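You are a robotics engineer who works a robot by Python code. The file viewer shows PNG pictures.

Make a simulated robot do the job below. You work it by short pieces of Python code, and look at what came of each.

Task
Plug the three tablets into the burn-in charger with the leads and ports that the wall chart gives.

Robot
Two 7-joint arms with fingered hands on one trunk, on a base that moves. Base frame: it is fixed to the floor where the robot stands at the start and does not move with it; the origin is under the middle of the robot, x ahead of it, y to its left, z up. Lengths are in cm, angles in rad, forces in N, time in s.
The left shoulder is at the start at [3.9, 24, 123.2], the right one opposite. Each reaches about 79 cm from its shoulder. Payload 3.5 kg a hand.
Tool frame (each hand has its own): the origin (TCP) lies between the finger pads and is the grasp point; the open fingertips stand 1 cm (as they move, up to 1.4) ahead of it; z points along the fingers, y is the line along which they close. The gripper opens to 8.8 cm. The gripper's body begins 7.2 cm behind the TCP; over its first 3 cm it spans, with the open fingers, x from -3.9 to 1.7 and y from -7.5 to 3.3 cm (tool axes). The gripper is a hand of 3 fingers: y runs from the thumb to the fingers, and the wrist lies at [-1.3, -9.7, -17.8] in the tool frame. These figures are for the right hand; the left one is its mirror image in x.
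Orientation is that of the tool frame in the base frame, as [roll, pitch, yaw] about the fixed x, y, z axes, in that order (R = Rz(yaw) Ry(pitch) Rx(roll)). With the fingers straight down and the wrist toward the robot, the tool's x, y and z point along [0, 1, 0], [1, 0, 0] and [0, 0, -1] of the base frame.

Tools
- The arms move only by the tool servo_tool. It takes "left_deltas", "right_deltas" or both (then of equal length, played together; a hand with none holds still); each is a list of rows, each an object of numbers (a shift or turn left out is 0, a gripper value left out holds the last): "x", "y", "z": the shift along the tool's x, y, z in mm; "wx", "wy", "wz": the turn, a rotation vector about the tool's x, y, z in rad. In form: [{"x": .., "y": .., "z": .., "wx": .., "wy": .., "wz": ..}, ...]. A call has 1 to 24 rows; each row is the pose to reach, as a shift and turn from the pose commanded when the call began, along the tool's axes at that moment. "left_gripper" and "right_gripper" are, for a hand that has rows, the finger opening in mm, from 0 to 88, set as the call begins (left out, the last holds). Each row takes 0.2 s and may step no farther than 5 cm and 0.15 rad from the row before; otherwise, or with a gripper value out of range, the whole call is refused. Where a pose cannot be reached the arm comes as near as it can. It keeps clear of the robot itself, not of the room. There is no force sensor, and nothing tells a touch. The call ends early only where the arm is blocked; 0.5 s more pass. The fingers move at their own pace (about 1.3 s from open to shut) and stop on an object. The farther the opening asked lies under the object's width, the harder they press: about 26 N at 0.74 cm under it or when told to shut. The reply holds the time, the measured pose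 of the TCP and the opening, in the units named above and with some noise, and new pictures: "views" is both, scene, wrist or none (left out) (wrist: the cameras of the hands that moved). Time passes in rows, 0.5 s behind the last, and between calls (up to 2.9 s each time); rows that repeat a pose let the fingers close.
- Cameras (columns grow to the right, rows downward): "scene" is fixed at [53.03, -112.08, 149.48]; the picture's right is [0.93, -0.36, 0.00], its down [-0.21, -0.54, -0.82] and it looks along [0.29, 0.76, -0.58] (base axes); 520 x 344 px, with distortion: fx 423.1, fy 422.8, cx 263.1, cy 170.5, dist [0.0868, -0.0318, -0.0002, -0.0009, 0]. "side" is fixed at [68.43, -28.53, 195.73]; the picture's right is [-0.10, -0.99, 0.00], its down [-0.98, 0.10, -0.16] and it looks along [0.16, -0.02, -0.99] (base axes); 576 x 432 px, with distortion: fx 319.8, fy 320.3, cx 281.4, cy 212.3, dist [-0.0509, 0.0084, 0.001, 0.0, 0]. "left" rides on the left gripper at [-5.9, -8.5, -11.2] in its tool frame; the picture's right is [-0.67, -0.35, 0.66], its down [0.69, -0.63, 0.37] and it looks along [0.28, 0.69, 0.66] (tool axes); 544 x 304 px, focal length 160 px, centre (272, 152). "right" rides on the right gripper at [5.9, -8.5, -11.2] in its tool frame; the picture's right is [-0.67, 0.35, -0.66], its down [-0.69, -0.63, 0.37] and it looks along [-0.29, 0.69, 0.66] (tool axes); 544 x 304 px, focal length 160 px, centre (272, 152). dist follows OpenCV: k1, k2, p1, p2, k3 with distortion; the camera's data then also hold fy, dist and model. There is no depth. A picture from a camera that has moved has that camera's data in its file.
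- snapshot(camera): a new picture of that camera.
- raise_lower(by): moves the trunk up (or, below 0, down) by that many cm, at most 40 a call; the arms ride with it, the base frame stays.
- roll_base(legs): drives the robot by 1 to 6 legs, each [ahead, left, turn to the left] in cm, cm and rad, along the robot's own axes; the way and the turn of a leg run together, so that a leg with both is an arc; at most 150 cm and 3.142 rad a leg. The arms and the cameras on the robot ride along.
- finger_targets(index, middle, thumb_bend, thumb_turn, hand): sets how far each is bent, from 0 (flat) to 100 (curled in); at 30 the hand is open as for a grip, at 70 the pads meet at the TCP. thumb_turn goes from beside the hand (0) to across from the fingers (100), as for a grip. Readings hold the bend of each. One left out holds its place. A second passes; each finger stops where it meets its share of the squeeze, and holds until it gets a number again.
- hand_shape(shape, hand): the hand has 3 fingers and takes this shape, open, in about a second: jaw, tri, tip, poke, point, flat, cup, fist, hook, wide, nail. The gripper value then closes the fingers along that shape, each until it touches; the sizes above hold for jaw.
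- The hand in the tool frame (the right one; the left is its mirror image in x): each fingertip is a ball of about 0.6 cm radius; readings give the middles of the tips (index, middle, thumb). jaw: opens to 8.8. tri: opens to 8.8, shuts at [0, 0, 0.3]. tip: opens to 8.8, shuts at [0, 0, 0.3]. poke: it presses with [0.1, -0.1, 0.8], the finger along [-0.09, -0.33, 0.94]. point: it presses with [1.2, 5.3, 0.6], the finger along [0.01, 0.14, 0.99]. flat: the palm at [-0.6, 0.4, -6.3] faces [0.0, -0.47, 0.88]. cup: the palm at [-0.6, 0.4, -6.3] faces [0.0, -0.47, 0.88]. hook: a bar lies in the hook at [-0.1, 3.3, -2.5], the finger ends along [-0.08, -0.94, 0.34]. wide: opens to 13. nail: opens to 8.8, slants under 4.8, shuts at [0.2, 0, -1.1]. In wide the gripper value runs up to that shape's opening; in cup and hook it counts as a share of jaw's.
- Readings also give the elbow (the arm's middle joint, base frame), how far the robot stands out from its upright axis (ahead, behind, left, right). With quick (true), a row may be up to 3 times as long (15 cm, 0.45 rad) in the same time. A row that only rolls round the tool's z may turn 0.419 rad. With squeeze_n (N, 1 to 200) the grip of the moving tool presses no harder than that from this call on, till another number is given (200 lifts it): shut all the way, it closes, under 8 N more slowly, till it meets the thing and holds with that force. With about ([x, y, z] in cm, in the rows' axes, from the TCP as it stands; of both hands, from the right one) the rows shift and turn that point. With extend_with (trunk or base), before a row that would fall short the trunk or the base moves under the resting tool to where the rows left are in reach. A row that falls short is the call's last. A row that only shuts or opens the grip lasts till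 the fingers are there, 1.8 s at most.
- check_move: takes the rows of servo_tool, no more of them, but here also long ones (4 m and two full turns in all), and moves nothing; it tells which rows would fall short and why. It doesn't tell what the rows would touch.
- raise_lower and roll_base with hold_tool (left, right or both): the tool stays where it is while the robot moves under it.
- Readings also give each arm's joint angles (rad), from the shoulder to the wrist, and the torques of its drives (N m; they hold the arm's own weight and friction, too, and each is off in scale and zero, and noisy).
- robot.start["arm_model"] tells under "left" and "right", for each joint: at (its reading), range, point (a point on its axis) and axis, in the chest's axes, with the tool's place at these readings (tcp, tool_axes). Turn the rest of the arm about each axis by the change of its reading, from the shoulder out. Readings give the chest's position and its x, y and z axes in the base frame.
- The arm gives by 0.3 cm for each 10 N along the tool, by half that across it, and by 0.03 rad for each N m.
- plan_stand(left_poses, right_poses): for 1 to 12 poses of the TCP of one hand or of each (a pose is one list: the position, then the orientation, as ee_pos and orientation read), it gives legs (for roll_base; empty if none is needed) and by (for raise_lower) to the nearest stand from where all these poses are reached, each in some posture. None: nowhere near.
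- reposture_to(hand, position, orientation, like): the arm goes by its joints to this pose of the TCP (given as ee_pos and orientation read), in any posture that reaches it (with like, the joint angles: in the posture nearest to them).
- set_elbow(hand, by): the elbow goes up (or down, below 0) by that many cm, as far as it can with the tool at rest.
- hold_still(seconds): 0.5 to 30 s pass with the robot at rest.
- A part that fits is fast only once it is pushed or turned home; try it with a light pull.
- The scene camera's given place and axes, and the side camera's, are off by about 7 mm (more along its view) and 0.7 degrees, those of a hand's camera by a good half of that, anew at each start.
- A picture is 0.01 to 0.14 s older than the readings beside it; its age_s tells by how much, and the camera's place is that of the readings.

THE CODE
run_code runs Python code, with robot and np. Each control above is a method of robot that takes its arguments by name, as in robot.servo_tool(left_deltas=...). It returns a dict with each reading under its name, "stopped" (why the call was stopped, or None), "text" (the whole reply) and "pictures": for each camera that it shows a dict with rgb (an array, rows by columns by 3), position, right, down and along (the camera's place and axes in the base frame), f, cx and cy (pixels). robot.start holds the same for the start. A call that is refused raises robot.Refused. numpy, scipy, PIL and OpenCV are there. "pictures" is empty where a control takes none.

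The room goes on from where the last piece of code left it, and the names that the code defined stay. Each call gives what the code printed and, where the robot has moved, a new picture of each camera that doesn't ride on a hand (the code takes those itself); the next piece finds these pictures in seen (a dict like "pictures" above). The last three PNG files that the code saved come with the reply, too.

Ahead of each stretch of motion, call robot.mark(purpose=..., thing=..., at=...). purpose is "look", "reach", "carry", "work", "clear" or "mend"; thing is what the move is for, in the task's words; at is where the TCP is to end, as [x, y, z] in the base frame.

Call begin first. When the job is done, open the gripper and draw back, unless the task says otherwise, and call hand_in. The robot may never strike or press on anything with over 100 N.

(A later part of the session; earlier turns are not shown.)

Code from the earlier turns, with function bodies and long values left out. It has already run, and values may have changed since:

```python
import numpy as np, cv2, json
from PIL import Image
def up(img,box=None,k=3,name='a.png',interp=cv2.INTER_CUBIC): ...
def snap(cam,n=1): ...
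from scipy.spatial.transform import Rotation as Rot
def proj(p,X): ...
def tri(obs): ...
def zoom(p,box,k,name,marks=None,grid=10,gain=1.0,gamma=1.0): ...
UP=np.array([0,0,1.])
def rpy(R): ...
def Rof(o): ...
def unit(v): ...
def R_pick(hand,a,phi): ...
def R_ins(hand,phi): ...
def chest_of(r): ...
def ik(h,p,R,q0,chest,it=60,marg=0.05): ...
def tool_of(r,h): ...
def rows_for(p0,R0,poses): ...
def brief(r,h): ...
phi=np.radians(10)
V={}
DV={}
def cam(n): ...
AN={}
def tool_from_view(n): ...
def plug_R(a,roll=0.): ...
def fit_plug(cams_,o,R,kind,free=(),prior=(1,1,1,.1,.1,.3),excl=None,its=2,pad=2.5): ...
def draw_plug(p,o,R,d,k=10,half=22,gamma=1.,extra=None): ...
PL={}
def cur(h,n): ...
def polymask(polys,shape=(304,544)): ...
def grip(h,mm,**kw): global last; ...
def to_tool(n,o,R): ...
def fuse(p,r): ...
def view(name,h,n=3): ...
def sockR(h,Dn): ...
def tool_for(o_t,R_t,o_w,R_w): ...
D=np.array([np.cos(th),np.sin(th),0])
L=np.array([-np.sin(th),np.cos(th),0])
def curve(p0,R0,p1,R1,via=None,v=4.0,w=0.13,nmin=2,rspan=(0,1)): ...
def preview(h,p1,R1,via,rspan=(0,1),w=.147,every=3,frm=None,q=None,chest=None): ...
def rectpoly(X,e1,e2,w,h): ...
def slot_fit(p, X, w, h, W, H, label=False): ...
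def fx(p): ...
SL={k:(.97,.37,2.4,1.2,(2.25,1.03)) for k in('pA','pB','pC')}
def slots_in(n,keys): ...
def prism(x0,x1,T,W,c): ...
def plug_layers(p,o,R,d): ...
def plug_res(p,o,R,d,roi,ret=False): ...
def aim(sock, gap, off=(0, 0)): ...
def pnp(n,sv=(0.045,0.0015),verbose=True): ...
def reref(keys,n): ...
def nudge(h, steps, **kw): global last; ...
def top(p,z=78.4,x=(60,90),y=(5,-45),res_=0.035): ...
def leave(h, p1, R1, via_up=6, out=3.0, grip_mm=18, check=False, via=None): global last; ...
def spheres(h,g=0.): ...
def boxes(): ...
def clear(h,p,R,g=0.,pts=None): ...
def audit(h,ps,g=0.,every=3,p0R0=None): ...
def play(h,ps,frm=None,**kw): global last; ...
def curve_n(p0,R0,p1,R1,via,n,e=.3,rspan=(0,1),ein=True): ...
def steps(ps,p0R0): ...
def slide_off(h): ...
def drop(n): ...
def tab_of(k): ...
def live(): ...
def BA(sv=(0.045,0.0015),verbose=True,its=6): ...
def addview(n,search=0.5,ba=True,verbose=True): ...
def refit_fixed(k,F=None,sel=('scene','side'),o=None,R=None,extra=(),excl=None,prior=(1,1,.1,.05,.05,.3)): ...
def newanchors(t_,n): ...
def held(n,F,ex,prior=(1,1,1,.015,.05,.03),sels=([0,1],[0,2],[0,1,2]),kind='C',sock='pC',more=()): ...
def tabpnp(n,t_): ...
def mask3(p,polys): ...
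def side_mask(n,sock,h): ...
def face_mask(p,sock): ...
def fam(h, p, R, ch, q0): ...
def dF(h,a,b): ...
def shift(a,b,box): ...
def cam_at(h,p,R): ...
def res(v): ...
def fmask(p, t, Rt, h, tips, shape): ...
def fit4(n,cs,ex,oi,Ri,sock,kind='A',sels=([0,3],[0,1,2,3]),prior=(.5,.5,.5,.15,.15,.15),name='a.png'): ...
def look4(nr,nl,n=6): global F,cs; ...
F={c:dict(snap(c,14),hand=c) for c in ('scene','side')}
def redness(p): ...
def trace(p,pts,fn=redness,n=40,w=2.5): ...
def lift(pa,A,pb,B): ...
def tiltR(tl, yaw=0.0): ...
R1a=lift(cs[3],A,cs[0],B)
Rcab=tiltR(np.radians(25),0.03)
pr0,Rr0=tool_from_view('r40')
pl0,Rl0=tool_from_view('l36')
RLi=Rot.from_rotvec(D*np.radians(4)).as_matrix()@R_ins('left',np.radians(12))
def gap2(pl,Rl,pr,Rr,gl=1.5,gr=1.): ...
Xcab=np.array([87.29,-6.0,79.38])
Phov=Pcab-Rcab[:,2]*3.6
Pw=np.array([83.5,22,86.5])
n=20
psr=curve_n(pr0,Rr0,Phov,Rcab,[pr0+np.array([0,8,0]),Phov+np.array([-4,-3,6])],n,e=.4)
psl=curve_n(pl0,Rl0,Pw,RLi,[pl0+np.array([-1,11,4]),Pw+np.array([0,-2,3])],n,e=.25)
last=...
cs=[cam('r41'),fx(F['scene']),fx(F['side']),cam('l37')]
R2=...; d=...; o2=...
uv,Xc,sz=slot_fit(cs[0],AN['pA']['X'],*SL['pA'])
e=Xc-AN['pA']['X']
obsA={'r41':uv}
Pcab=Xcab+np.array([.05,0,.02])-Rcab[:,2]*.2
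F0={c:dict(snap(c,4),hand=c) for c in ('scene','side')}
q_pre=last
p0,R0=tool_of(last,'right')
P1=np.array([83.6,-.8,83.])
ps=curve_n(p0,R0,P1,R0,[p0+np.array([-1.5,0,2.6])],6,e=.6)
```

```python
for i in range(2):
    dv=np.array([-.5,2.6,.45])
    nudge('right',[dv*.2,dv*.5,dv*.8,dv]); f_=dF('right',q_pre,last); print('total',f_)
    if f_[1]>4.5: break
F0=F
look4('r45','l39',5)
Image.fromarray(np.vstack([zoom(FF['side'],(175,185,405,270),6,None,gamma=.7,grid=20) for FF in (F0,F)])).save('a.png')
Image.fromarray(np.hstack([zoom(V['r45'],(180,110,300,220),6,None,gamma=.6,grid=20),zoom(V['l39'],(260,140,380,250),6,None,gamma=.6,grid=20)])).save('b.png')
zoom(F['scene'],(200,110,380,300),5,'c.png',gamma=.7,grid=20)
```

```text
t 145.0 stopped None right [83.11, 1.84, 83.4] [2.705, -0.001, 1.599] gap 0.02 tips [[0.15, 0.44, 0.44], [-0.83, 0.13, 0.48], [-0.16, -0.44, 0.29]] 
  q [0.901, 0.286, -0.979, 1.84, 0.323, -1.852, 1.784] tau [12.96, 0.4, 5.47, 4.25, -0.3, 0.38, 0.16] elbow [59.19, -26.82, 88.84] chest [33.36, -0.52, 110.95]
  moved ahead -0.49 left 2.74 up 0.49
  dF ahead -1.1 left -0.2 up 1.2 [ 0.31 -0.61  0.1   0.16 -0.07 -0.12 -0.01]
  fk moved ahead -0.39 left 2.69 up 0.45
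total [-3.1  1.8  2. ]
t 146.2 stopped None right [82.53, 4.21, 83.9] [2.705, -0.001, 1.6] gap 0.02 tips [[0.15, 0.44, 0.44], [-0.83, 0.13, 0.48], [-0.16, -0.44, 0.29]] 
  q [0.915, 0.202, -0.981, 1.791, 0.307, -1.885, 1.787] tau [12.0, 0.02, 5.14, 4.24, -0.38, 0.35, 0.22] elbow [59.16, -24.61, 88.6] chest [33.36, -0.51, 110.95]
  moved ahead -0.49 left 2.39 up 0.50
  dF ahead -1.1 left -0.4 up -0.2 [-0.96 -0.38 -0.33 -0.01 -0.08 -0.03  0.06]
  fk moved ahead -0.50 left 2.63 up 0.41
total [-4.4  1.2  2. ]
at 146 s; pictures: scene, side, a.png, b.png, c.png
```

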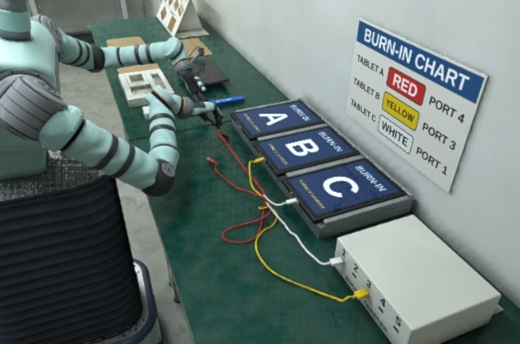

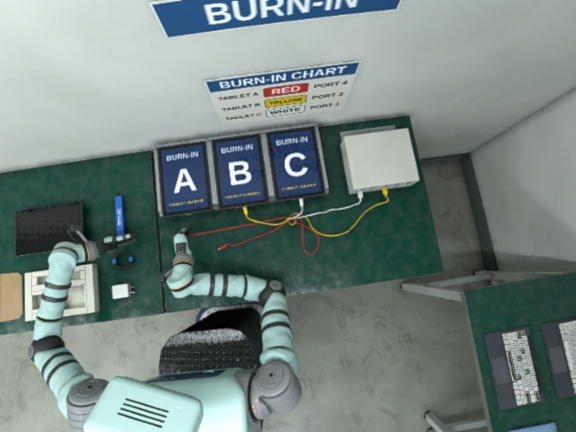

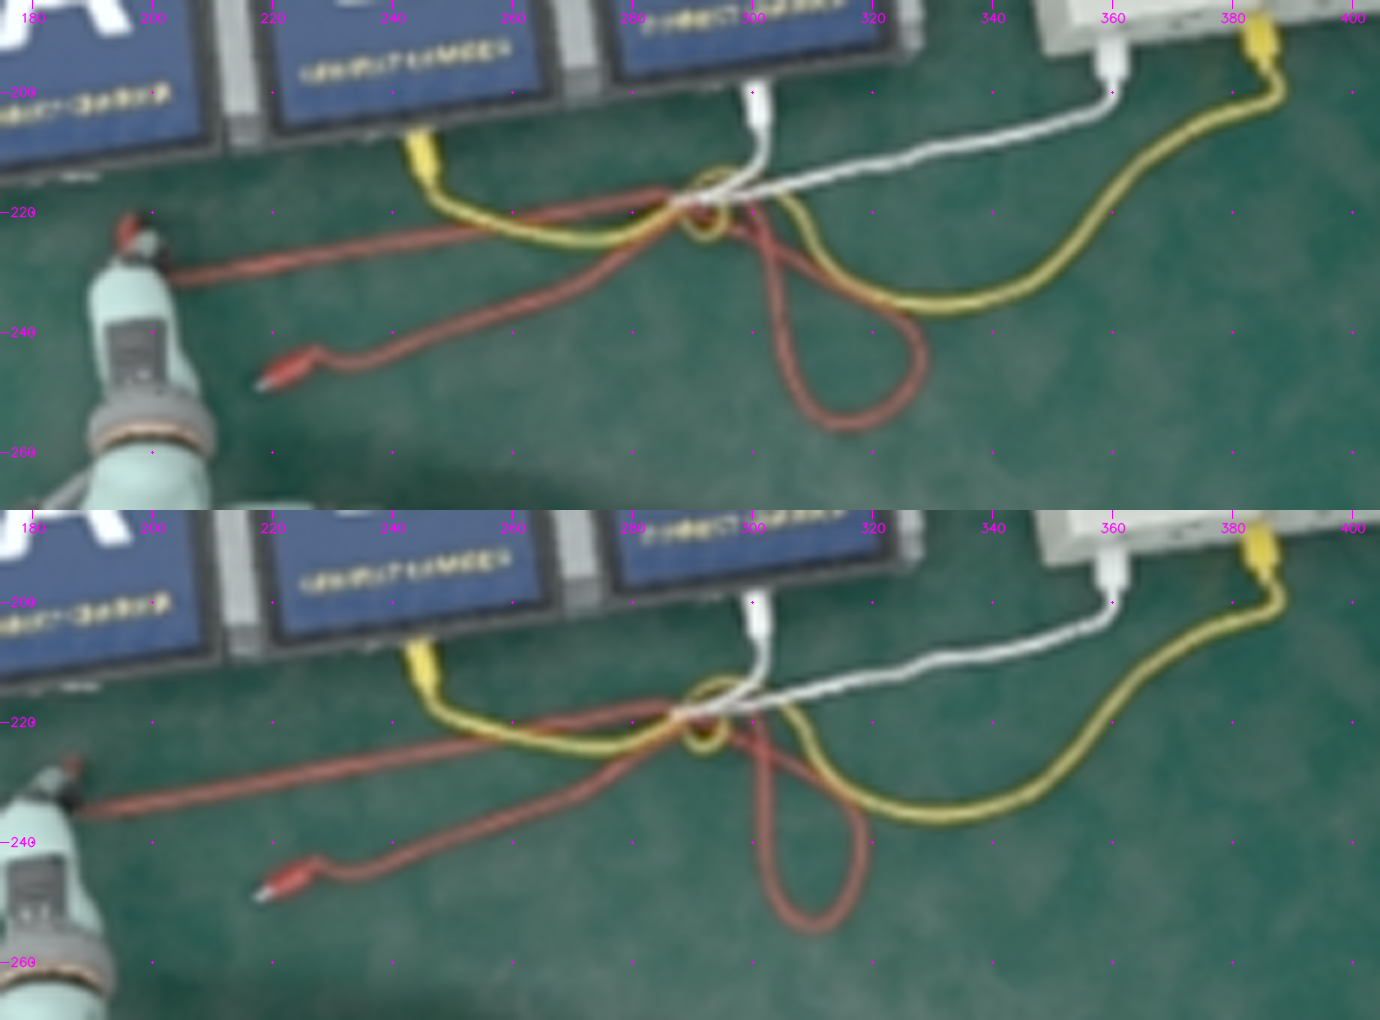

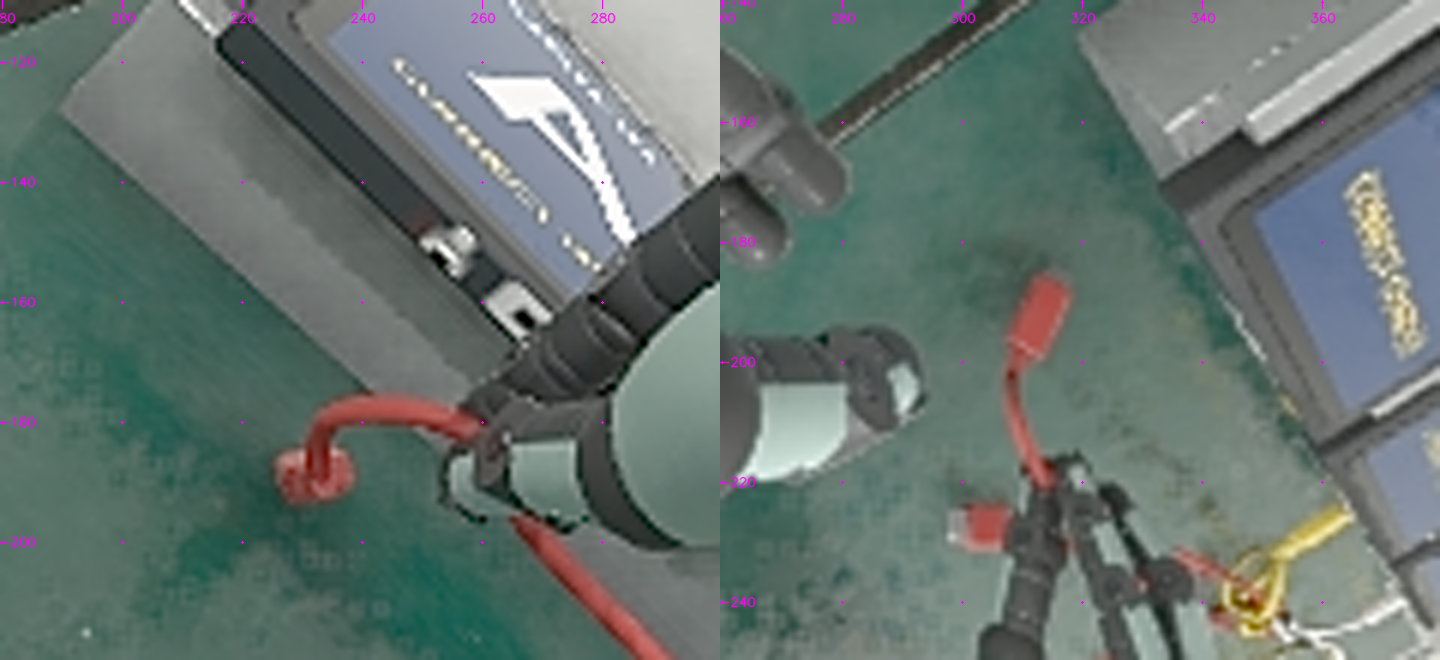

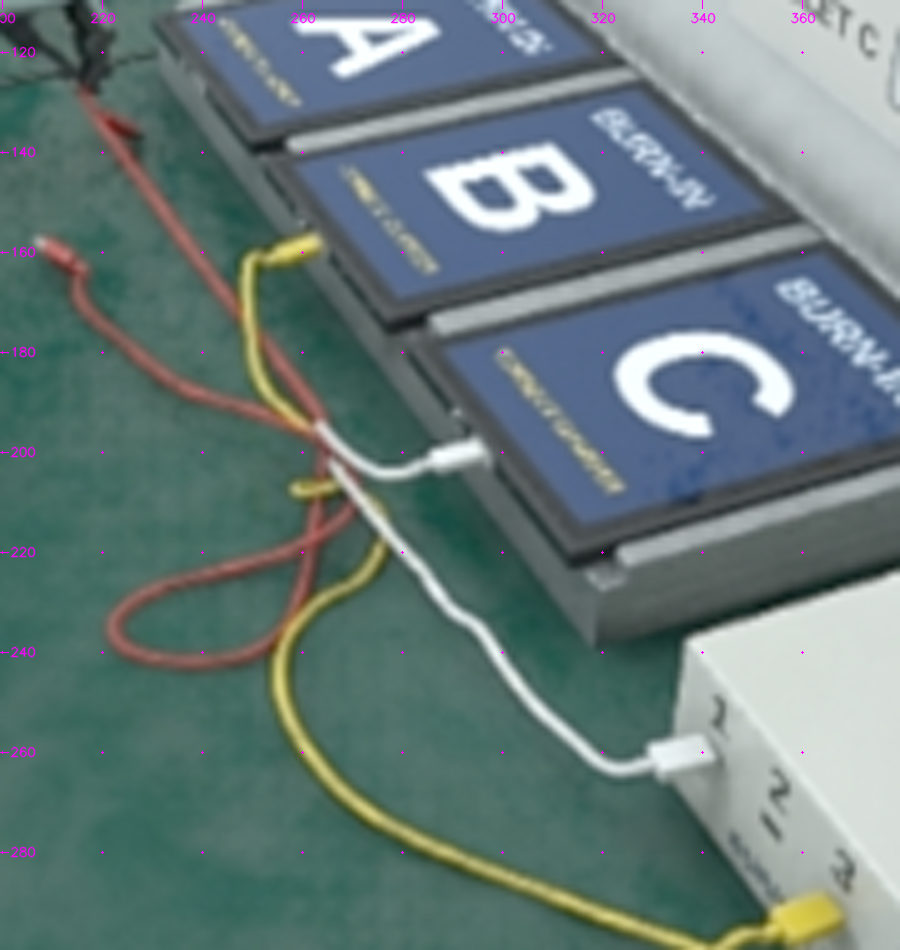

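```python
for n_ in ('r45','l39'): addview(n_,ba=False)
cs=[cam('r45'),fx(F['scene']),fx(F['side']),cam('l39')]
X=tri([(cs[0],(231.5,188.5)),(cs[3],(313,192.5)),(cs[1],(223.5,135))]); print(X)
X=X[0]; best=None
for r_ in (np.pi/2,1.0,2.1,0):
    Ri=plug_R([.6,.15,-.8],r_)
    o2,R2,d,sd,c=fit_plug([cs[0],cs[1],cs[3]],X+Ri[:,0]*1.26,Ri,'C',prior=(1,1,1,.5,.4,.4),its=4)
    print(r_,o2.round(2),np.degrees(rpy(R2)).round(0),round(c))
    if best is None or c<best[0]: best=(c,o2,R2,d)
_,o2,R2,d=best; PL['rC']=(o2,R2,d); print(R2.round(2))
Image.fromarray(np.hstack([draw_plug(p,o2,R2,d,11,20,gamma=.7) for p in cs])).save('a.png')
print(tool_from_view('r45')[0].round(2),(o2-R2[:,0]*3.4).round(2))
for n_ in ('r44',):
    uv,Xc,sz=slot_fit(cam(n_),AN['pA']['X']-L*.18,*SL['pA']); e=Xc-AN['pA']['X']; print('pA',n_,np.array([e@D,e@L,e[2]]).round(2),np.round(sz,2)); obsA[n_]=uv
```

```text
r45 ['w00', 'w01', 'w10', 'w11', 'w20'] [-0.019 -0.     0.013  0.     0.003  0.   ]
l39 ['w42', 'w43'] [-0.001  0.008 -0.001  0.     0.    -0.001]
(array([84.99,  4.97, 79.38]), array([ 0. , -0. , -0.1, -0. ,  0. ,  0. ]))
1.5707963267948966 [85.85  4.82 78.62] [77. 42. -8.] 274
1.0 [85.89  4.88 78.68] [40. 39. -5.] 256
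2.1 [85.9   4.81 78.6 ] [ 94.  46. -10.] 277
0 [85.94  4.99 78.72] [ 3. 38. -2.] 293
[[ 0.77  0.48  0.42]
 [-0.07  0.72 -0.69]
 [-0.63  0.5   0.59]]
[82.59  4.24 83.93] [83.27  5.13 80.84]
pA r44 [ 0.   -0.13  0.02] [1.   0.38]
at 146 s; pictures: a.png
```

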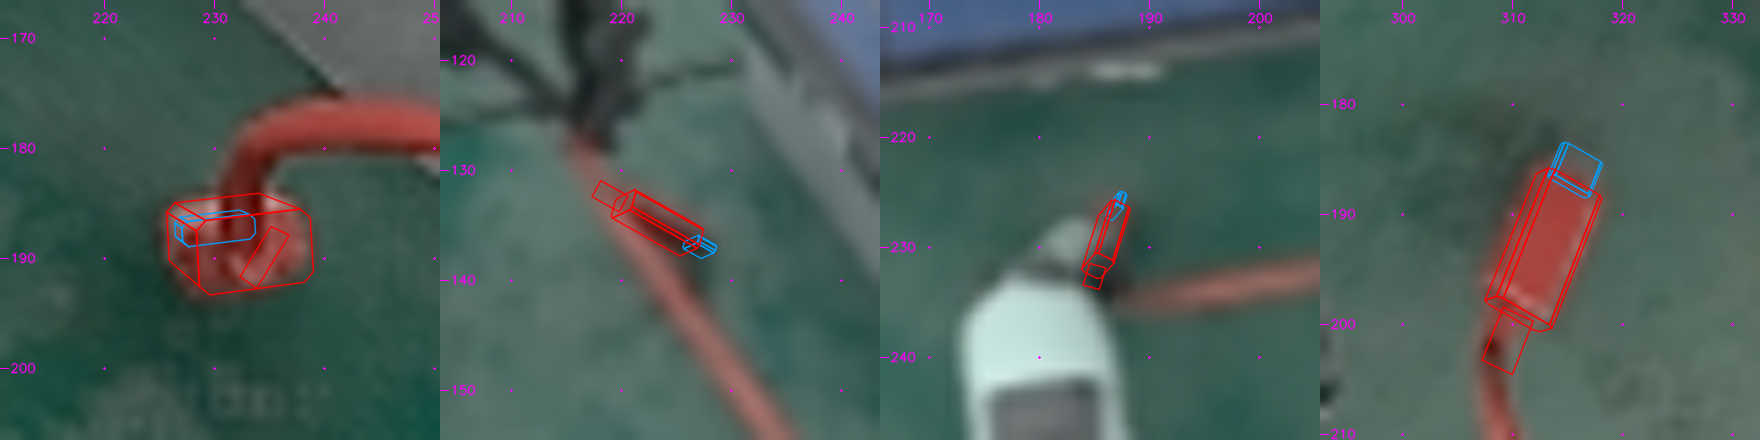

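```python
ch0=chest_of(last); by0=last['robot x, y, heading'][1]; XA=AN['pA']['X']
def follow(h,q,p0,R0,p1,R1,ch,n=14):
    worst=0; ql=[]
    for p,R in curve_n(p0,R0,p1,R1,[],n,e=0):
        q,e,er,pts=ik(h,p,R,q,ch); worst=max(worst,e+20*er); ql.append(q)
    return q,pts,round(worst,2)
Rrev=Rot.from_rotvec(-D*np.radians(5)).as_matrix()@R_ins('right',np.radians(10))
qL=np.array([0.717,0.791,-0.85,2.248,0.92,-1.766,1.761])
for by in (0,-15,-30,-44):
    ch=(ch0[0]+[0,by-by0,0],ch0[1]); P0=np.array([80,by+10,82.]); R0=R_pick('left',[0,-1,0],0)
    q,e,er,pts=ik('left',P0,R0,qL,ch)
    R1=R_pick('right',[1,0,0],phi); q1,pts,w1=follow('left',q,P0,R0,np.array([82,4,80.]),R1,ch)
    q2,pts2,w2=follow('left',q1,np.array([82,4,80.]),R1,XA-D*1.8,Rrev,ch)
    print(by,'rev pick',q1.round(2),w1,'| rev ins',q2.round(2),pts2[3].round(0),w2)
print('left standard, pitched')
qi=np.array(last['left_joint angles']); pl0,Rl0=tool_of(last,'left')
for by in (0,-10,-20):
    ch=(ch0[0]+[0,by-by0,0],ch0[1])
    for az,pt,rl in ((0,20,0),(0,40,0),(-30,40,0),(-30,60,0),(-45,60,0),(-30,40,-30),(-60,40,-40)):
        R1=Rot.from_euler('xyz',[rl,pt,az],degrees=True).as_matrix()@R_ins('left',np.radians(10))
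        q2,pts2,w2=follow('left',qi,pl0+[0,by-by0,0],Rl0,np.array([80,4,88.]),R1,ch); print(by,(az,pt,rl),q2.round(2),pts2[3].round(0),w2)
```

```text
0 rev pick [ 1.12  0.74 -1.01  1.64  1.68 -1.1  -0.36] 0.0 | rev ins [ 1.62 -0.3  -1.09  0.09  1.17 -2.08 -0.25] [ 64.   8. 103.] 5.81
-15 rev pick [ 0.93  1.06 -0.86  1.68  1.99 -1.13 -0.74] 0.0 | rev ins [ 1.58  0.3  -1.66  0.91  1.89 -2.23  0.1 ] [ 69.   6. 105.] 0.0
-30 rev pick [ 0.77  1.24 -0.69  1.45  2.33 -1.32 -1.14] 0.01 | rev ins [ 1.4   0.72 -1.47  1.25  1.64 -2.21 -0.02] [ 67.   4. 105.] 0.0
-44 rev pick [ 0.79  1.22 -0.6   0.94  2.57 -1.71 -1.41] 0.03 | rev ins [ 1.19  0.96 -1.23  1.25  1.32 -2.01 -0.39] [ 62.  -2. 103.] 0.0
left standard, pitched
0 (0, 20, 0) [ 1.01  0.95 -0.93  1.78  2.16 -1.06  2.95] [ 60.  43. 100.] 0.01
0 (0, 40, 0) [ 1.24  0.96 -1.2   1.6   2.63 -1.16  2.95] [ 63.  41. 104.] 0.0
0 (-30, 40, 0) [ 1.25  0.65 -0.99  1.14  2.81 -2.01  2.95] [ 66.  34. 101.] 1.18
0 (-30, 60, 0) [ 1.3   0.71 -1.16  1.22  2.81 -1.81  2.95] [ 66.  35. 103.] 8.82
0 (-45, 60, 0) [ 1.35  0.57 -1.13  1.04  2.81 -2.13  2.95] [ 68.  30. 103.] 10.5
0 (-30, 40, -30) [ 0.91  0.61 -0.65  1.23  2.81 -1.82  2.95] [61. 36. 93.] 0.23
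0 (-60, 40, -40) [ 0.97  0.42 -0.53  0.99  2.81 -2.21  2.95] [62. 30. 93.] 8.86
-10 (0, 20, 0) [ 0.7   0.95 -0.47  1.74  2.28 -1.49  2.93] [54. 36. 96.] 0.02
-10 (0, 40, 0) [ 1.01  1.09 -0.92  1.57  2.7  -1.47  2.95] [ 58.  36. 103.] 0.0
-10 (-30, 40, 0) [ 1.11  0.83 -0.83  1.24  2.81 -2.15  2.95] [ 63.  30. 100.] 3.04
-10 (-30, 60, 0) [ 1.21  0.91 -1.09  1.31  2.81 -1.94  2.95] [ 63.  31. 103.] 9.89
-10 (-45, 60, 0) [ 1.29  0.81 -1.12  1.2   2.81 -2.2   2.95] [ 65.  27. 104.] 11.43
-10 (-30, 40, -30) [ 0.76  0.74 -0.46  1.31  2.81 -1.94  2.95] [57. 31. 93.] 3.58
-10 (-60, 40, -40) [ 0.85  0.63 -0.47  1.17  2.81 -2.21  2.95] [59. 27. 93.] 12.44
-20 (0, 20, 0) [ 0.6   1.1  -0.37  1.59  2.51 -1.65  2.75] [51. 29. 98.] 0.01
-20 (0, 40, 0) [ 0.83  1.15 -0.67  1.42  2.81 -1.8   2.95] [ 55.  28. 102.] 0.25
-20 (-30, 40, 0) [ 0.97  0.95 -0.65  1.23  2.81 -2.34  2.95] [ 59.  24. 100.] 5.52
-20 (-30, 60, 0) [ 1.11  1.05 -0.98  1.28  2.81 -2.13  2.95] [ 60.  24. 104.] 11.3
-20 (-45, 60, 0) [ 1.22  0.96 -1.05  1.2   2.81 -2.36  2.95] [ 63.  22. 104.] 12.55
-20 (-30, 40, -30) [ 0.64  0.84 -0.27  1.28  2.81 -2.09  2.95] [53. 24. 93.] 7.4
-20 (-60, 40, -40) [ 0.77  0.78 -0.36  1.18  2.81 -2.32  2.95] [57. 21. 94.] 16.19
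at 146 s; pictures: none, as the robot has not moved
```

```python
pr0,Rr0=tool_from_view('r45'); pl0,Rl0=tool_from_view('l39')
Rh=tiltR(np.radians(-3),0.03); Ph=np.array([81.3,3.4,90.])
RL2=Rot.from_euler('xyz',[0,28,0],degrees=True).as_matrix()@R_ins('left',np.radians(10)); PL2=np.array([82.3,11.5,86.5])
n=8
psr=curve_n(pr0,Rr0,Ph,Rh,[pr0+np.array([0,0,3])],n,e=.6); psl=curve_n(pl0,Rl0,PL2,RL2,[],n,e=.6)
print(steps(psr,(pr0,Rr0)),steps(psl,(pl0,Rl0)),[gap2(*a_,*b_,2.4,0)[0] for a_,b_ in zip(psl,psr)])
Pg=np.array([82.6,4.6,85.4]); print('at grip',gap2(Pg,RL2,Ph,Rh,2.4,0),clear('left',Pg,RL2,2.4))
print(robot.check_move(left_deltas=rows_for(pl0,Rl0,psl+[(Pg,RL2)]),right_deltas=rows_for(pr0,Rr0,psr+[psr[-1]]))['text'])
audit('left',psl+[(Pg,RL2)],g=2.4,every=4); audit('right',psr,every=4)
```

```text
(np.float64(1.05), 0.081) (np.float64(1.8), 0.082) [np.float64(14.6), np.float64(13.4), np.float64(11.9), np.float64(10.4), np.float64(8.9), np.float64(7.7), np.float64(6.8), np.float64(6.3)]
at grip (np.float64(1.6), (np.int64(9), np.int64(3))) {'tray': (5.5, 15), 'charger': (60.4, 2), 'table': (3.4, 5)}
every row is in reach
left fingertips at the last pose, as now bent (base frame): [[82.3, 4.3, 83.8], [81.1, 4.0, 84.3], [83.4, 4.3, 86.9]]
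right fingertips at the last pose, as now bent (base frame): [[81.7, 3.6, 89.5], [81.5, 2.7, 89.5], [80.9, 3.4, 89.7]]
3 [82.9 16.9 86.5] {'tray': (6.2, 0), 'charger': (72.6, 2), 'table': (4.4, 5)} elb [54. 45. 96.] [ 0.69  0.94 -0.43  1.61  2.24 -1.51  2.77] 0.0
7 [82.3 11.5 86.5] {'tray': (6.9, 0), 'charger': (67.3, 2), 'table': (4.5, 5)} elb [58. 43. 97.] [ 0.85  0.91 -0.64  1.55  2.38 -1.51  2.95] 0.0
8 [82.6  4.6 85.4] {'tray': (5.5, 15), 'charger': (60.4, 2), 'table': (3.4, 5)} elb [61. 40. 98.] [ 0.98  0.83 -0.84  1.54  2.29 -1.3   2.95] 0.01
9 every row is in reach
3 [82.3  4.  86.9] {'tray': (6.7, 3), 'charger': (41.9, 16), 'table': (5.9, 16)} elb [ 60. -21.  89.] [ 0.94  0.1  -0.74  1.78  0.63 -2.12  1.67] 0.0
7 [81.3  3.4 90. ] {'tray': (9.0, 3), 'charger': (46.1, 16), 'table': (6.8, 16)} elb [ 59. -16.  90.] [ 0.97 -0.09 -0.46  1.71  0.91 -2.49  1.66] 0.0
8 every row is in reach
at 146 s; pictures: scene, side
```

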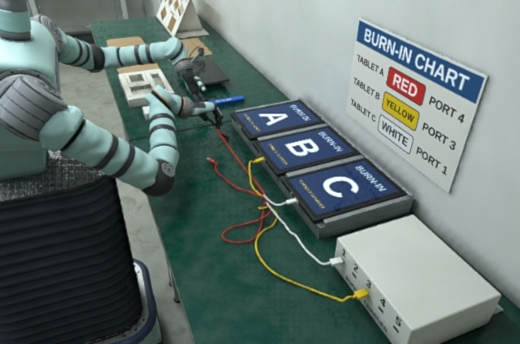

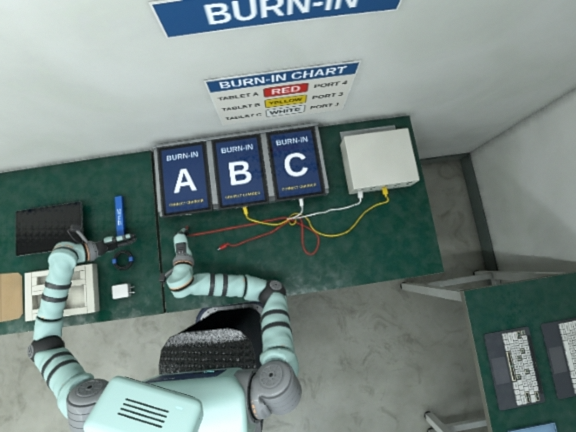

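```python
Ph=np.array([81.3,3.4,89.2]); PL2=np.array([82.3,11.5,85.8])
psr=curve_n(pr0,Rr0,Ph,Rh,[pr0+np.array([0,0,3])],n,e=.6); psl=curve_n(pl0,Rl0,PL2,RL2,[],n,e=.6)
robot.mark(purpose='mend',thing='red lead: pass the tablet plug to the left hand',at=[82.6,4.6,84.7])
last=robot.servo_tool(left_deltas=rows_for(pl0,Rl0,psl),right_deltas=rows_for(pr0,Rr0,psr),left_gripper=26)
brief(last,'left'); brief(last,'right')
print('ok')
```

```text
t 148.9 stopped None left [82.18, 11.31, 85.87] [-1.681, -0.482, -2.901] gap 2.66 tips [[-0.54, 1.78, 0.33], [0.87, 1.9, 0.24], [0.03, -1.98, 0.1]] 
  q [0.813, 0.867, -0.578, 1.552, 2.347, -1.553, 2.981] tau [10.48, 7.3, 4.84, 2.58, 0.36, 0.29, -0.01] elbow [57.15, 41.77, 95.89] chest [33.4, -0.54, 110.97]
t 148.9 stopped None right [81.34, 3.63, 89.14] [-3.09, 0.0, 1.598] gap 0.02 tips [[0.15, 0.44, 0.44], [-0.83, 0.13, 0.48], [-0.16, -0.44, 0.29]] 
  q [1.093, 0.117, -0.667, 1.716, 1.148, -2.424, 1.894] tau [14.07, 0.65, 4.92, 3.55, -0.11, 0.26, 0.15] elbow [62.58, -20.99, 93.12] chest [33.4, -0.54, 110.97]
ok
at 149 s; pictures: scene, side
```

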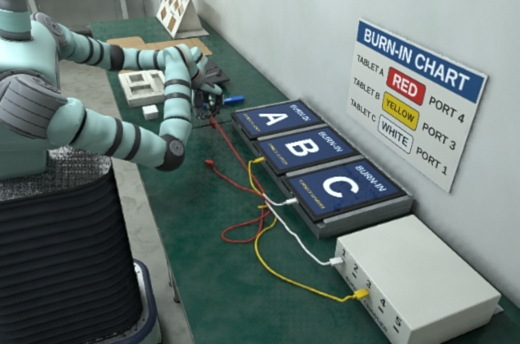

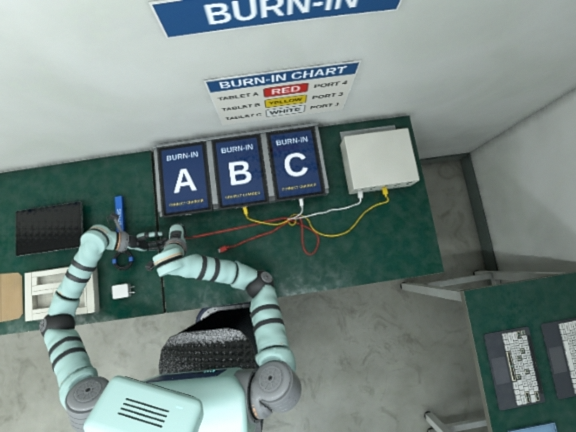

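```python
look4('r46','l40',6)
for n_ in ('r46','l40'): addview(n_,ba=False)
cs=[cam('r46'),fx(F['scene']),fx(F['side']),cam('l40')]
X=np.array([82.5,4.5,84.5])
Image.fromarray(np.hstack([zoom(p,tuple(np.r_[proj(p,X)[0].astype(int)-h_,proj(p,X)[0].astype(int)+h_]),k_,None,gamma=.7,grid=10) for p,h_,k_ in ((cs[0],40,7),(cs[1],20,14),(cs[3],40,7))])).save('a.png')
up(V['l40']['rgb'],None,2,'b.png')
zoom(F['side'],(165,185,405,270),6,'c.png',gamma=.7,grid=20)
```

```text
r46 ['w01', 'w02', 'w11', 'w12'] [-0.01   0.015  0.019  0.001  0.002 -0.001]
l40 [] [0. 0. 0. 0. 0. 0.]
at 149 s; pictures: a.png, b.png, c.png
```

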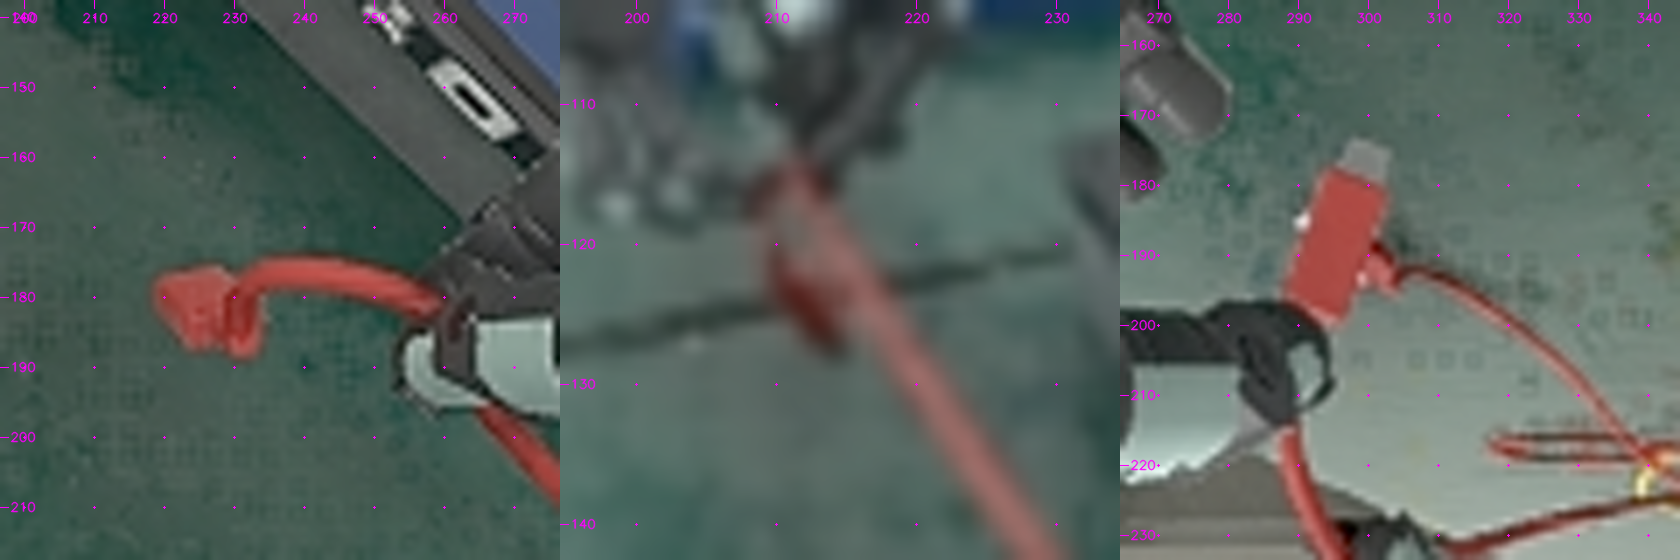

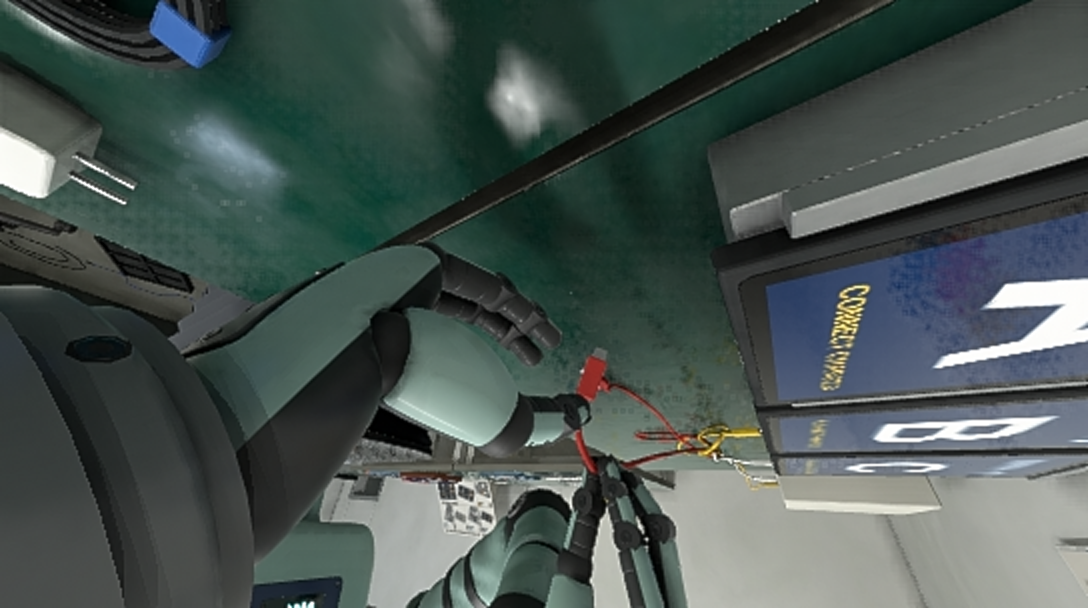

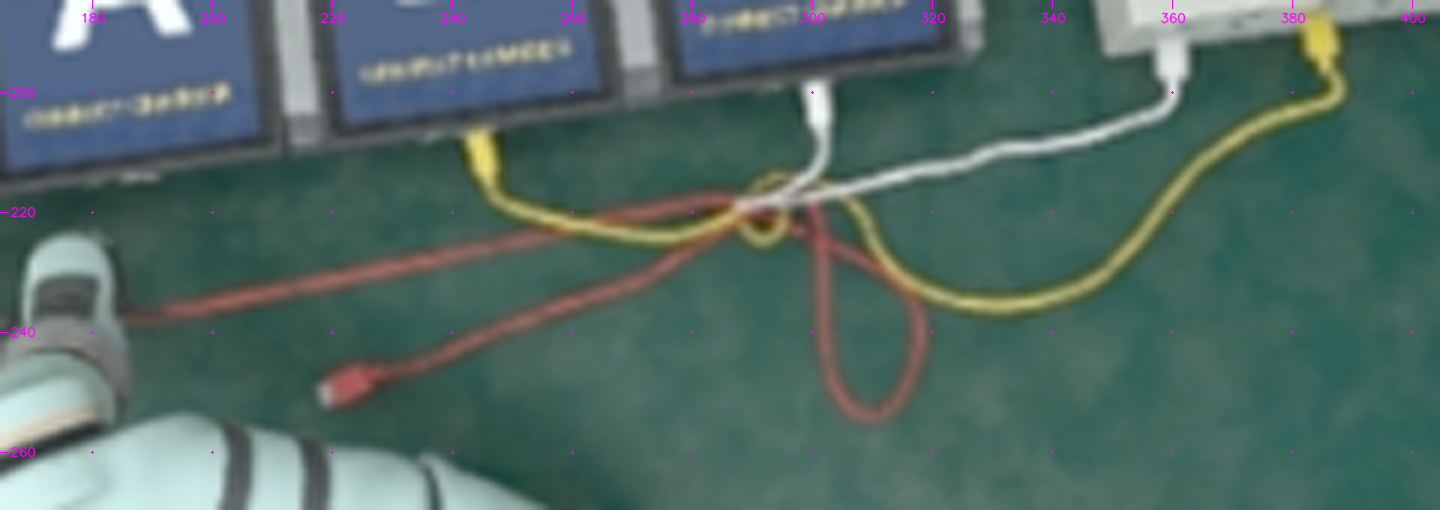

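```python
X=tri([(cs[0],(225.5,181)),(cs[3],(295.5,188.5)),(cs[1],(212,124))]); print(X)
X=X[0]; sols=[]
exq=[polymask([[(229,176),(245,173),(262,178),(262,184),(240,179),(234,181),(232,186),(228.5,186)]]),polymask([[(211,112),(215,112),(226,132),(221,134)]],(344,520)),polymask([[(301,187),(325,187),(325,200),(299,197)],[(275,197),(288,196.5),(293,200),(296,205),(294,215),(275,215)]])]
for r_ in (np.pi/2,1.0,.5,0,-.5):
    Ri=plug_R([.4,.1,-.9],r_)
    o2,R2,d,sd,c=fit_plug([cs[0],cs[1],cs[3]],X+Ri[:,0]*1.26,Ri,'C',prior=(1,1,1,.5,.4,.4),its=4,excl=exq)
    print(r_,o2.round(2),np.degrees(rpy(R2)).round(0),round(c)); sols.append((c,o2,R2))
sols.sort(key=lambda s:s[0]); _,o2,R2=sols[0]; PL['rC']=(o2,R2,d); print(R2.round(2))
Image.fromarray(np.hstack([draw_plug(p,o2,R2,d,13,20,gamma=.7) for p in (cs[0],cs[1],cs[3])])).save('a.png')
print(tool_from_view('r46')[0].round(2),(o2-R2[:,0]*3.4).round(2))
```

```text
(array([81.55,  5.35, 83.9 ]), array([-0.2,  0. ,  0.1,  0.1,  0.1,  0.1]))
1.5707963267948966 [82.06  5.46 82.75] [63. 64. 16.] 222
1.0 [82.06  5.46 82.75] [62. 64. 16.] 217
0.5 [82.04  5.45 82.74] [30. 67.  6.] 212
0 [82.01  5.45 82.73] [16. 68.  4.] 211
-0.5 [82.01  5.44 82.73] [16. 68.  4.] 211
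[[ 0.38  0.18  0.91]
 [ 0.02  0.98 -0.21]
 [-0.92  0.1   0.37]]
[81.38  3.6  89.1 ] [80.72  5.36 85.87]
at 149 s; pictures: a.png
```

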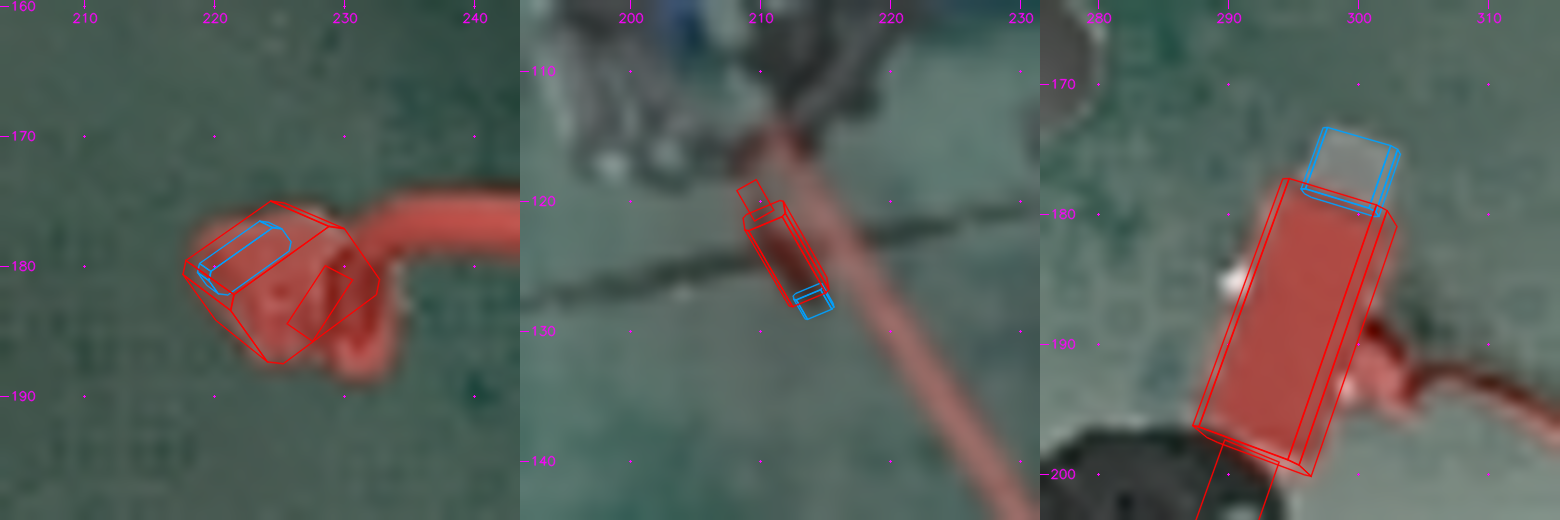

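```python
view('r46b','right',16); V['r46b']['position']=V['r46']['position']
for k in ('right','down','along'): V['r46b'][k]=V['r46'][k]
DV['r46b']=DV['r46']
view('l40b','left',12)
def stretch(p,box,k):
    x0,y0,x1,y1=box; im=p['rgb'][y0:y1,x0:x1].astype(np.float32); g=im[...,0]; g=np.clip((g-70)/(175-70),0,1)
    return np.repeat((np.clip(cv2.resize(g,None,fx=k,fy=k,interpolation=cv2.INTER_CUBIC),0,1)*255).astype(np.uint8)[...,None],3,2)
ims=[zoom(V['r46b'],(212,168,240,196),18,None,gamma=.8,grid=0),stretch(V['r46b'],(212,168,240,196),18),zoom(V['l40b'],(280,170,312,202),16,None,gamma=.8,grid=0)[:504]]
top=np.hstack([i[:504,:504] for i in ims])
bot=np.hstack([draw_plug(cam('r46b'),o_,R_,d,18,14,gamma=.8) for o_,R_ in ((o2,R2@Rof([r_,0,0])) for r_ in (0,.45,.9))])
Image.fromarray(np.vstack([top,bot])).save('a.png')
```

```text
at 149 s; pictures: a.png
```

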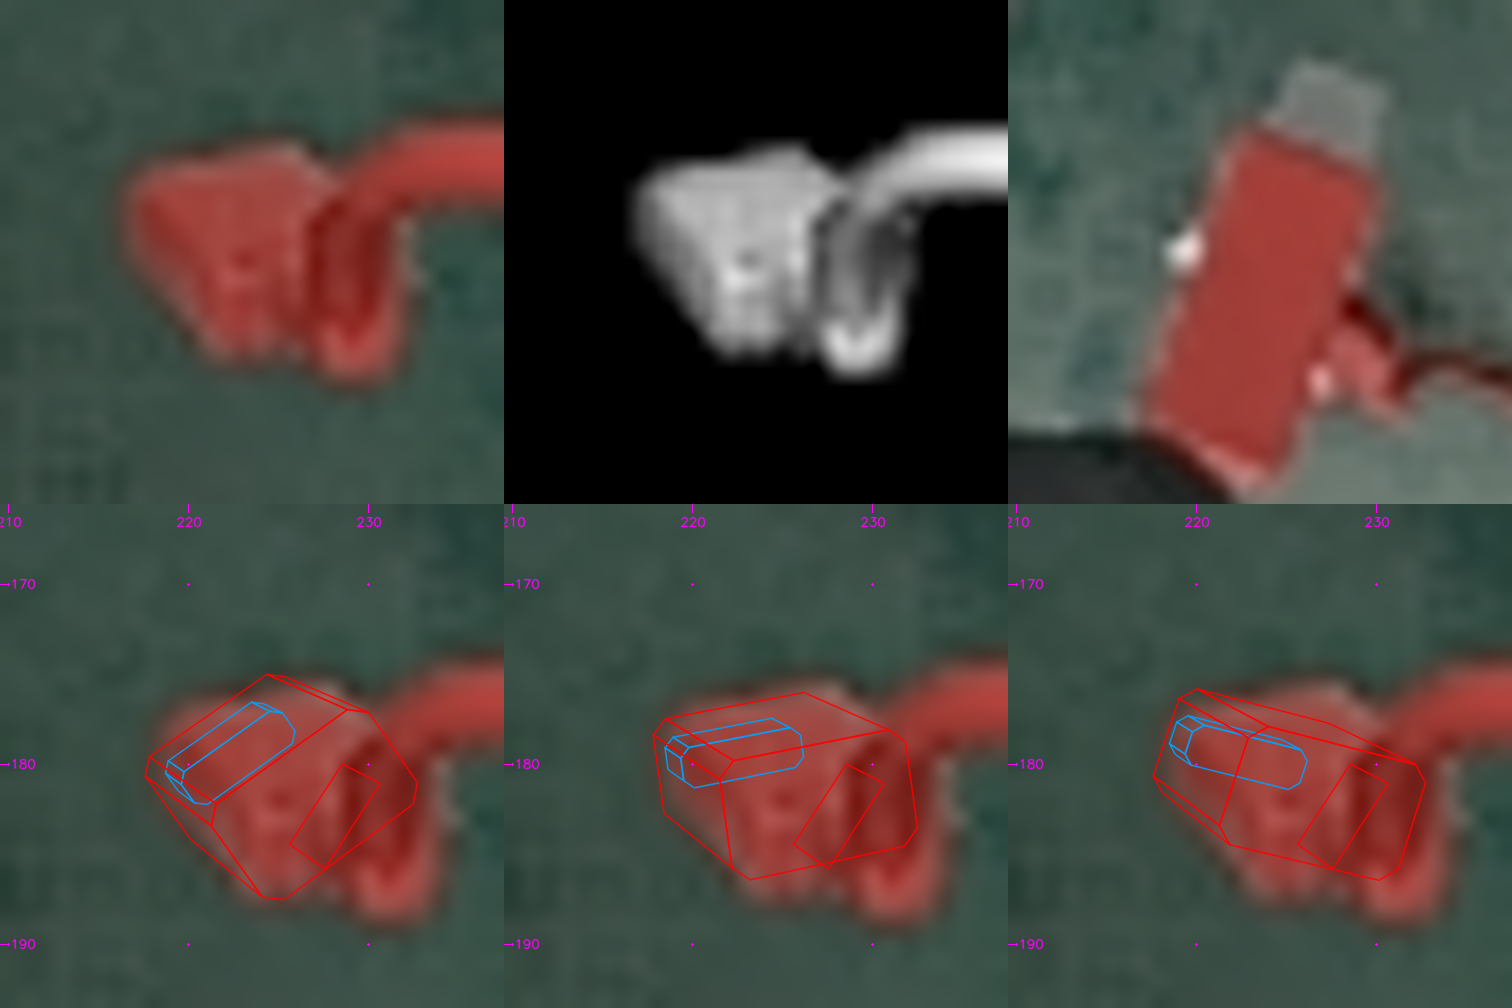

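```python
R2b=R2@Rof([.45,0,0]); PL['rC']=(o2,R2b,d); print(R2b.round(2))
pr0,Rr0=tool_from_view('r46'); pl0,Rl0=tool_from_view('l40')
def minrot(u,v):
    ax=np.cross(u,v); return Rot.from_rotvec(unit(ax)*np.arctan2(np.linalg.norm(ax),u@v)).as_matrix()
ch=chest_of(last)
for yw in (-30,-45,-55):
    Y=Rot.from_rotvec(UP*np.radians(yw)).as_matrix(); Rp_=Y@R2b; Rr=Y@Rr0
    qr,_,wr=follow('right',np.array(last['right_joint angles']),pr0,Rr0,pr0,Rr,ch)
    mid=pr0+Y@(o2-R2b[:,0]*1.5-pr0)
    print('yaw',yw,qr.round(2),wr,mid.round(1))
    for az,pt,rl,ph in ((0,35,0,10),(0,42,0,10),(0,42,0,0),(0,40,-12,10),(0,48,0,10)):
        Rl=Rot.from_euler('xyz',[rl,pt,az],degrees=True).as_matrix()@R_ins('left',np.radians(ph))
        c_=-Rl[:,1]; M=minrot(Rp_[:,1],c_); a_=Rl.T@(M@Rp_[:,0])
        Pg=mid-Rl[:,2]*.25; ql,pts,wl=follow('left',np.array(last['left_joint angles']),pl0,Rl0,Pg,Rl,ch)
        print('   ',(az,pt,rl,ph),'turn %.0f'%np.degrees(np.arccos(Rp_[:,1]@c_)),'phi %.0f'%np.degrees(np.arctan2(a_[2],-a_[0])),ql.round(2),wl,gap2(Pg,Rl,pr0,Rr,2.6,0)[0],clear('left',Pg,Rl,2.6)['table'],clear('left',Pg,Rl,2.6)['tray'])
```

```text
[[ 0.38  0.56  0.74]
 [ 0.02  0.79 -0.61]
 [-0.92  0.25  0.29]]
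yaw -30 [ 1.   -0.25 -0.42  1.54  0.83 -2.81  2.27] 0.02 [82.3  5.1 84.1]
    (0, 35, 0, 10) turn 45 phi 14 [ 1.02  0.84 -0.91  1.47  2.43 -1.34  2.95] 0.01 2.4 (2.3, 5) (3.9, 15)
    (0, 42, 0, 10) turn 39 phi 16 [ 1.11  0.85 -1.05  1.39  2.61 -1.37  2.95] 0.03 2.6 (2.6, 5) (3.1, 15)
    (0, 42, 0, 0) turn 39 phi 6 [ 1.01  0.68 -0.79  1.2   2.65 -1.72  2.95] 0.02 2.6 (2.2, 5) (1.4, 15)
    (0, 40, -12, 10) turn 34 phi 12 [ 0.86  0.79 -0.76  1.47  2.45 -1.29  2.95] 0.01 2.7 (2.1, 5) (3.1, 15)
    (0, 48, 0, 10) turn 35 phi 17 [ 1.19  0.85 -1.17  1.32  2.77 -1.4   2.95] 0.0 2.8 (2.8, 5) (2.4, 15)
yaw -45 [ 1.   -0.35 -0.33  1.43  0.64 -2.81  2.41] 1.46 [82.7  4.8 84.1]
    (0, 35, 0, 10) turn 41 phi 23 [ 1.02  0.82 -0.91  1.45  2.43 -1.35  2.95] 0.01 2.5 (2.3, 5) (3.7, 15)
    (0, 42, 0, 10) turn 34 phi 24 [ 1.12  0.84 -1.05  1.37  2.61 -1.37  2.95] 0.03 2.7 (2.6, 5) (2.9, 15)
    (0, 42, 0, 0) turn 34 phi 14 [ 1.02  0.67 -0.79  1.18  2.64 -1.73  2.95] 0.02 2.7 (2.2, 5) (1.2, 15)
    (0, 40, -12, 10) turn 35 phi 20 [ 0.87  0.77 -0.76  1.46  2.45 -1.3   2.95] 0.01 2.8 (2.1, 5) (2.8, 15)
    (0, 48, 0, 10) turn 29 phi 25 [ 1.2   0.83 -1.17  1.3   2.78 -1.41  2.95] 0.0 2.9 (2.8, 5) (2.2, 15)
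yaw -55 [ 1.03 -0.35 -0.32  1.36  0.63 -2.81  2.57] 3.57 [82.9  4.6 84.1]
    (0, 35, 0, 10) turn 40 phi 30 [ 1.03  0.81 -0.92  1.44  2.43 -1.35  2.95] 0.01 2.6 (2.3, 5) (3.6, 15)
    (0, 42, 0, 10) turn 33 phi 30 [ 1.13  0.83 -1.05  1.36  2.61 -1.37  2.95] 0.03 2.8 (2.6, 5) (2.7, 15)
    (0, 42, 0, 0) turn 33 phi 20 [ 1.02  0.66 -0.79  1.17  2.64 -1.74  2.95] 0.02 2.8 (2.2, 5) (1.1, 15)
    (0, 40, -12, 10) turn 37 phi 26 [ 0.87  0.77 -0.76  1.45  2.45 -1.3   2.95] 0.01 2.9 (2.1, 5) (2.5, 15)
    (0, 48, 0, 10) turn 27 phi 30 [ 1.2   0.82 -1.18  1.29  2.78 -1.41  2.95] 0.0 3.0 (2.8, 5) (2.0, 15)
at 149 s; pictures: none, as the robot has not moved
```

```python
Y=Rot.from_rotvec(UP*np.radians(-28)).as_matrix(); Rr=Y@Rr0; Pr=pr0+np.array([-.6,0,0])
mid=Pr+Y@(o2-R2b[:,0]*1.5-pr0)
RL3=Rot.from_euler('xyz',[-12,42,0],degrees=True).as_matrix()@R_ins('left',np.radians(10))
Pg=mid-RL3[:,2]*.25; PL3=Pg-RL3[:,2]*2.7
n=6
psr=curve_n(pr0,Rr0,Pr,Rr,[],n,e=.7); psl=curve_n(pl0,Rl0,PL3,RL3,[],n,e=.7)
print(steps(psr,(pr0,Rr0)),steps(psl,(pl0,Rl0)),[gap2(*a_,*b_,3,0)[0] for a_,b_ in zip(psl,psr)])
print(robot.check_move(left_deltas=rows_for(pl0,Rl0,psl+[(Pg,RL3)]),right_deltas=rows_for(pr0,Rr0,psr+[psr[-1]]))['text']); audit('left',psl,g=3,every=3)
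last=robot.servo_tool(left_deltas=rows_for(pl0,Rl0,psl),right_deltas=rows_for(pr0,Rr0,psr),left_gripper=30)
brief(last,'left'); brief(last,'right')
```

```text
(np.float64(0.14), 0.11) (np.float64(0.91), 0.071) [np.float64(5.7), np.float64(5.4), np.float64(4.9), np.float64(4.6), np.float64(4.3), np.float64(4.2)]
every row is in reach
left fingertips at the last pose, as now bent (base frame): [[81.0, 4.8, 82.5], [80.0, 4.5, 83.4], [83.1, 5.6, 85.6]]
right fingertips at the last pose, as now bent (base frame): [[81.1, 3.4, 88.7], [80.5, 2.7, 88.7], [80.3, 3.6, 88.8]]
2 [81.5  9.7 84.9] {'tray': (6.7, 9), 'charger': (65.6, 1), 'table': (2.8, 5)} elb [57. 42. 96.] [ 0.83  0.88 -0.69  1.53  2.44 -1.41  2.95] 0.0
5 [80.8  8.  84.1] {'tray': (5.6, 15), 'charger': (63.9, 1), 'table': (2.0, 5)} elb [57. 42. 95.] [ 0.81  0.86 -0.75  1.52  2.52 -1.32  2.95] 0.01
6 every row is in reach
t 151.2 stopped None left [81.03, 8.04, 84.09] [-1.552, -0.754, -2.861] gap 3.02 tips [[-0.47, 2.09, 0.35], [0.9, 2.14, 0.25], [0.04, -2.11, 0.22]] 
  q [0.771, 0.82, -0.656, 1.527, 2.47, -1.384, 3.012] tau [10.32, 6.48, 4.91, 2.65, 0.41, 0.23, 0.0] elbow [56.27, 41.15, 93.98] chest [33.31, -0.51, 110.95]
t 151.2 stopped None right [80.68, 3.49, 89.06] [-3.094, -0.003, 1.111] gap 0.02 tips [[0.15, 0.44, 0.44], [-0.83, 0.13, 0.48], [-0.16, -0.44, 0.29]] 
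  q [1.323, 0.19, -0.927, 1.606, 1.717, -2.827, 2.927] tau [15.84, 2.2, 6.28, 2.83, -0.15, 0.02, 0.18] elbow [66.24, -20.67, 99.18] chest [33.31, -0.51, 110.95]
at 151 s; pictures: scene, side
```

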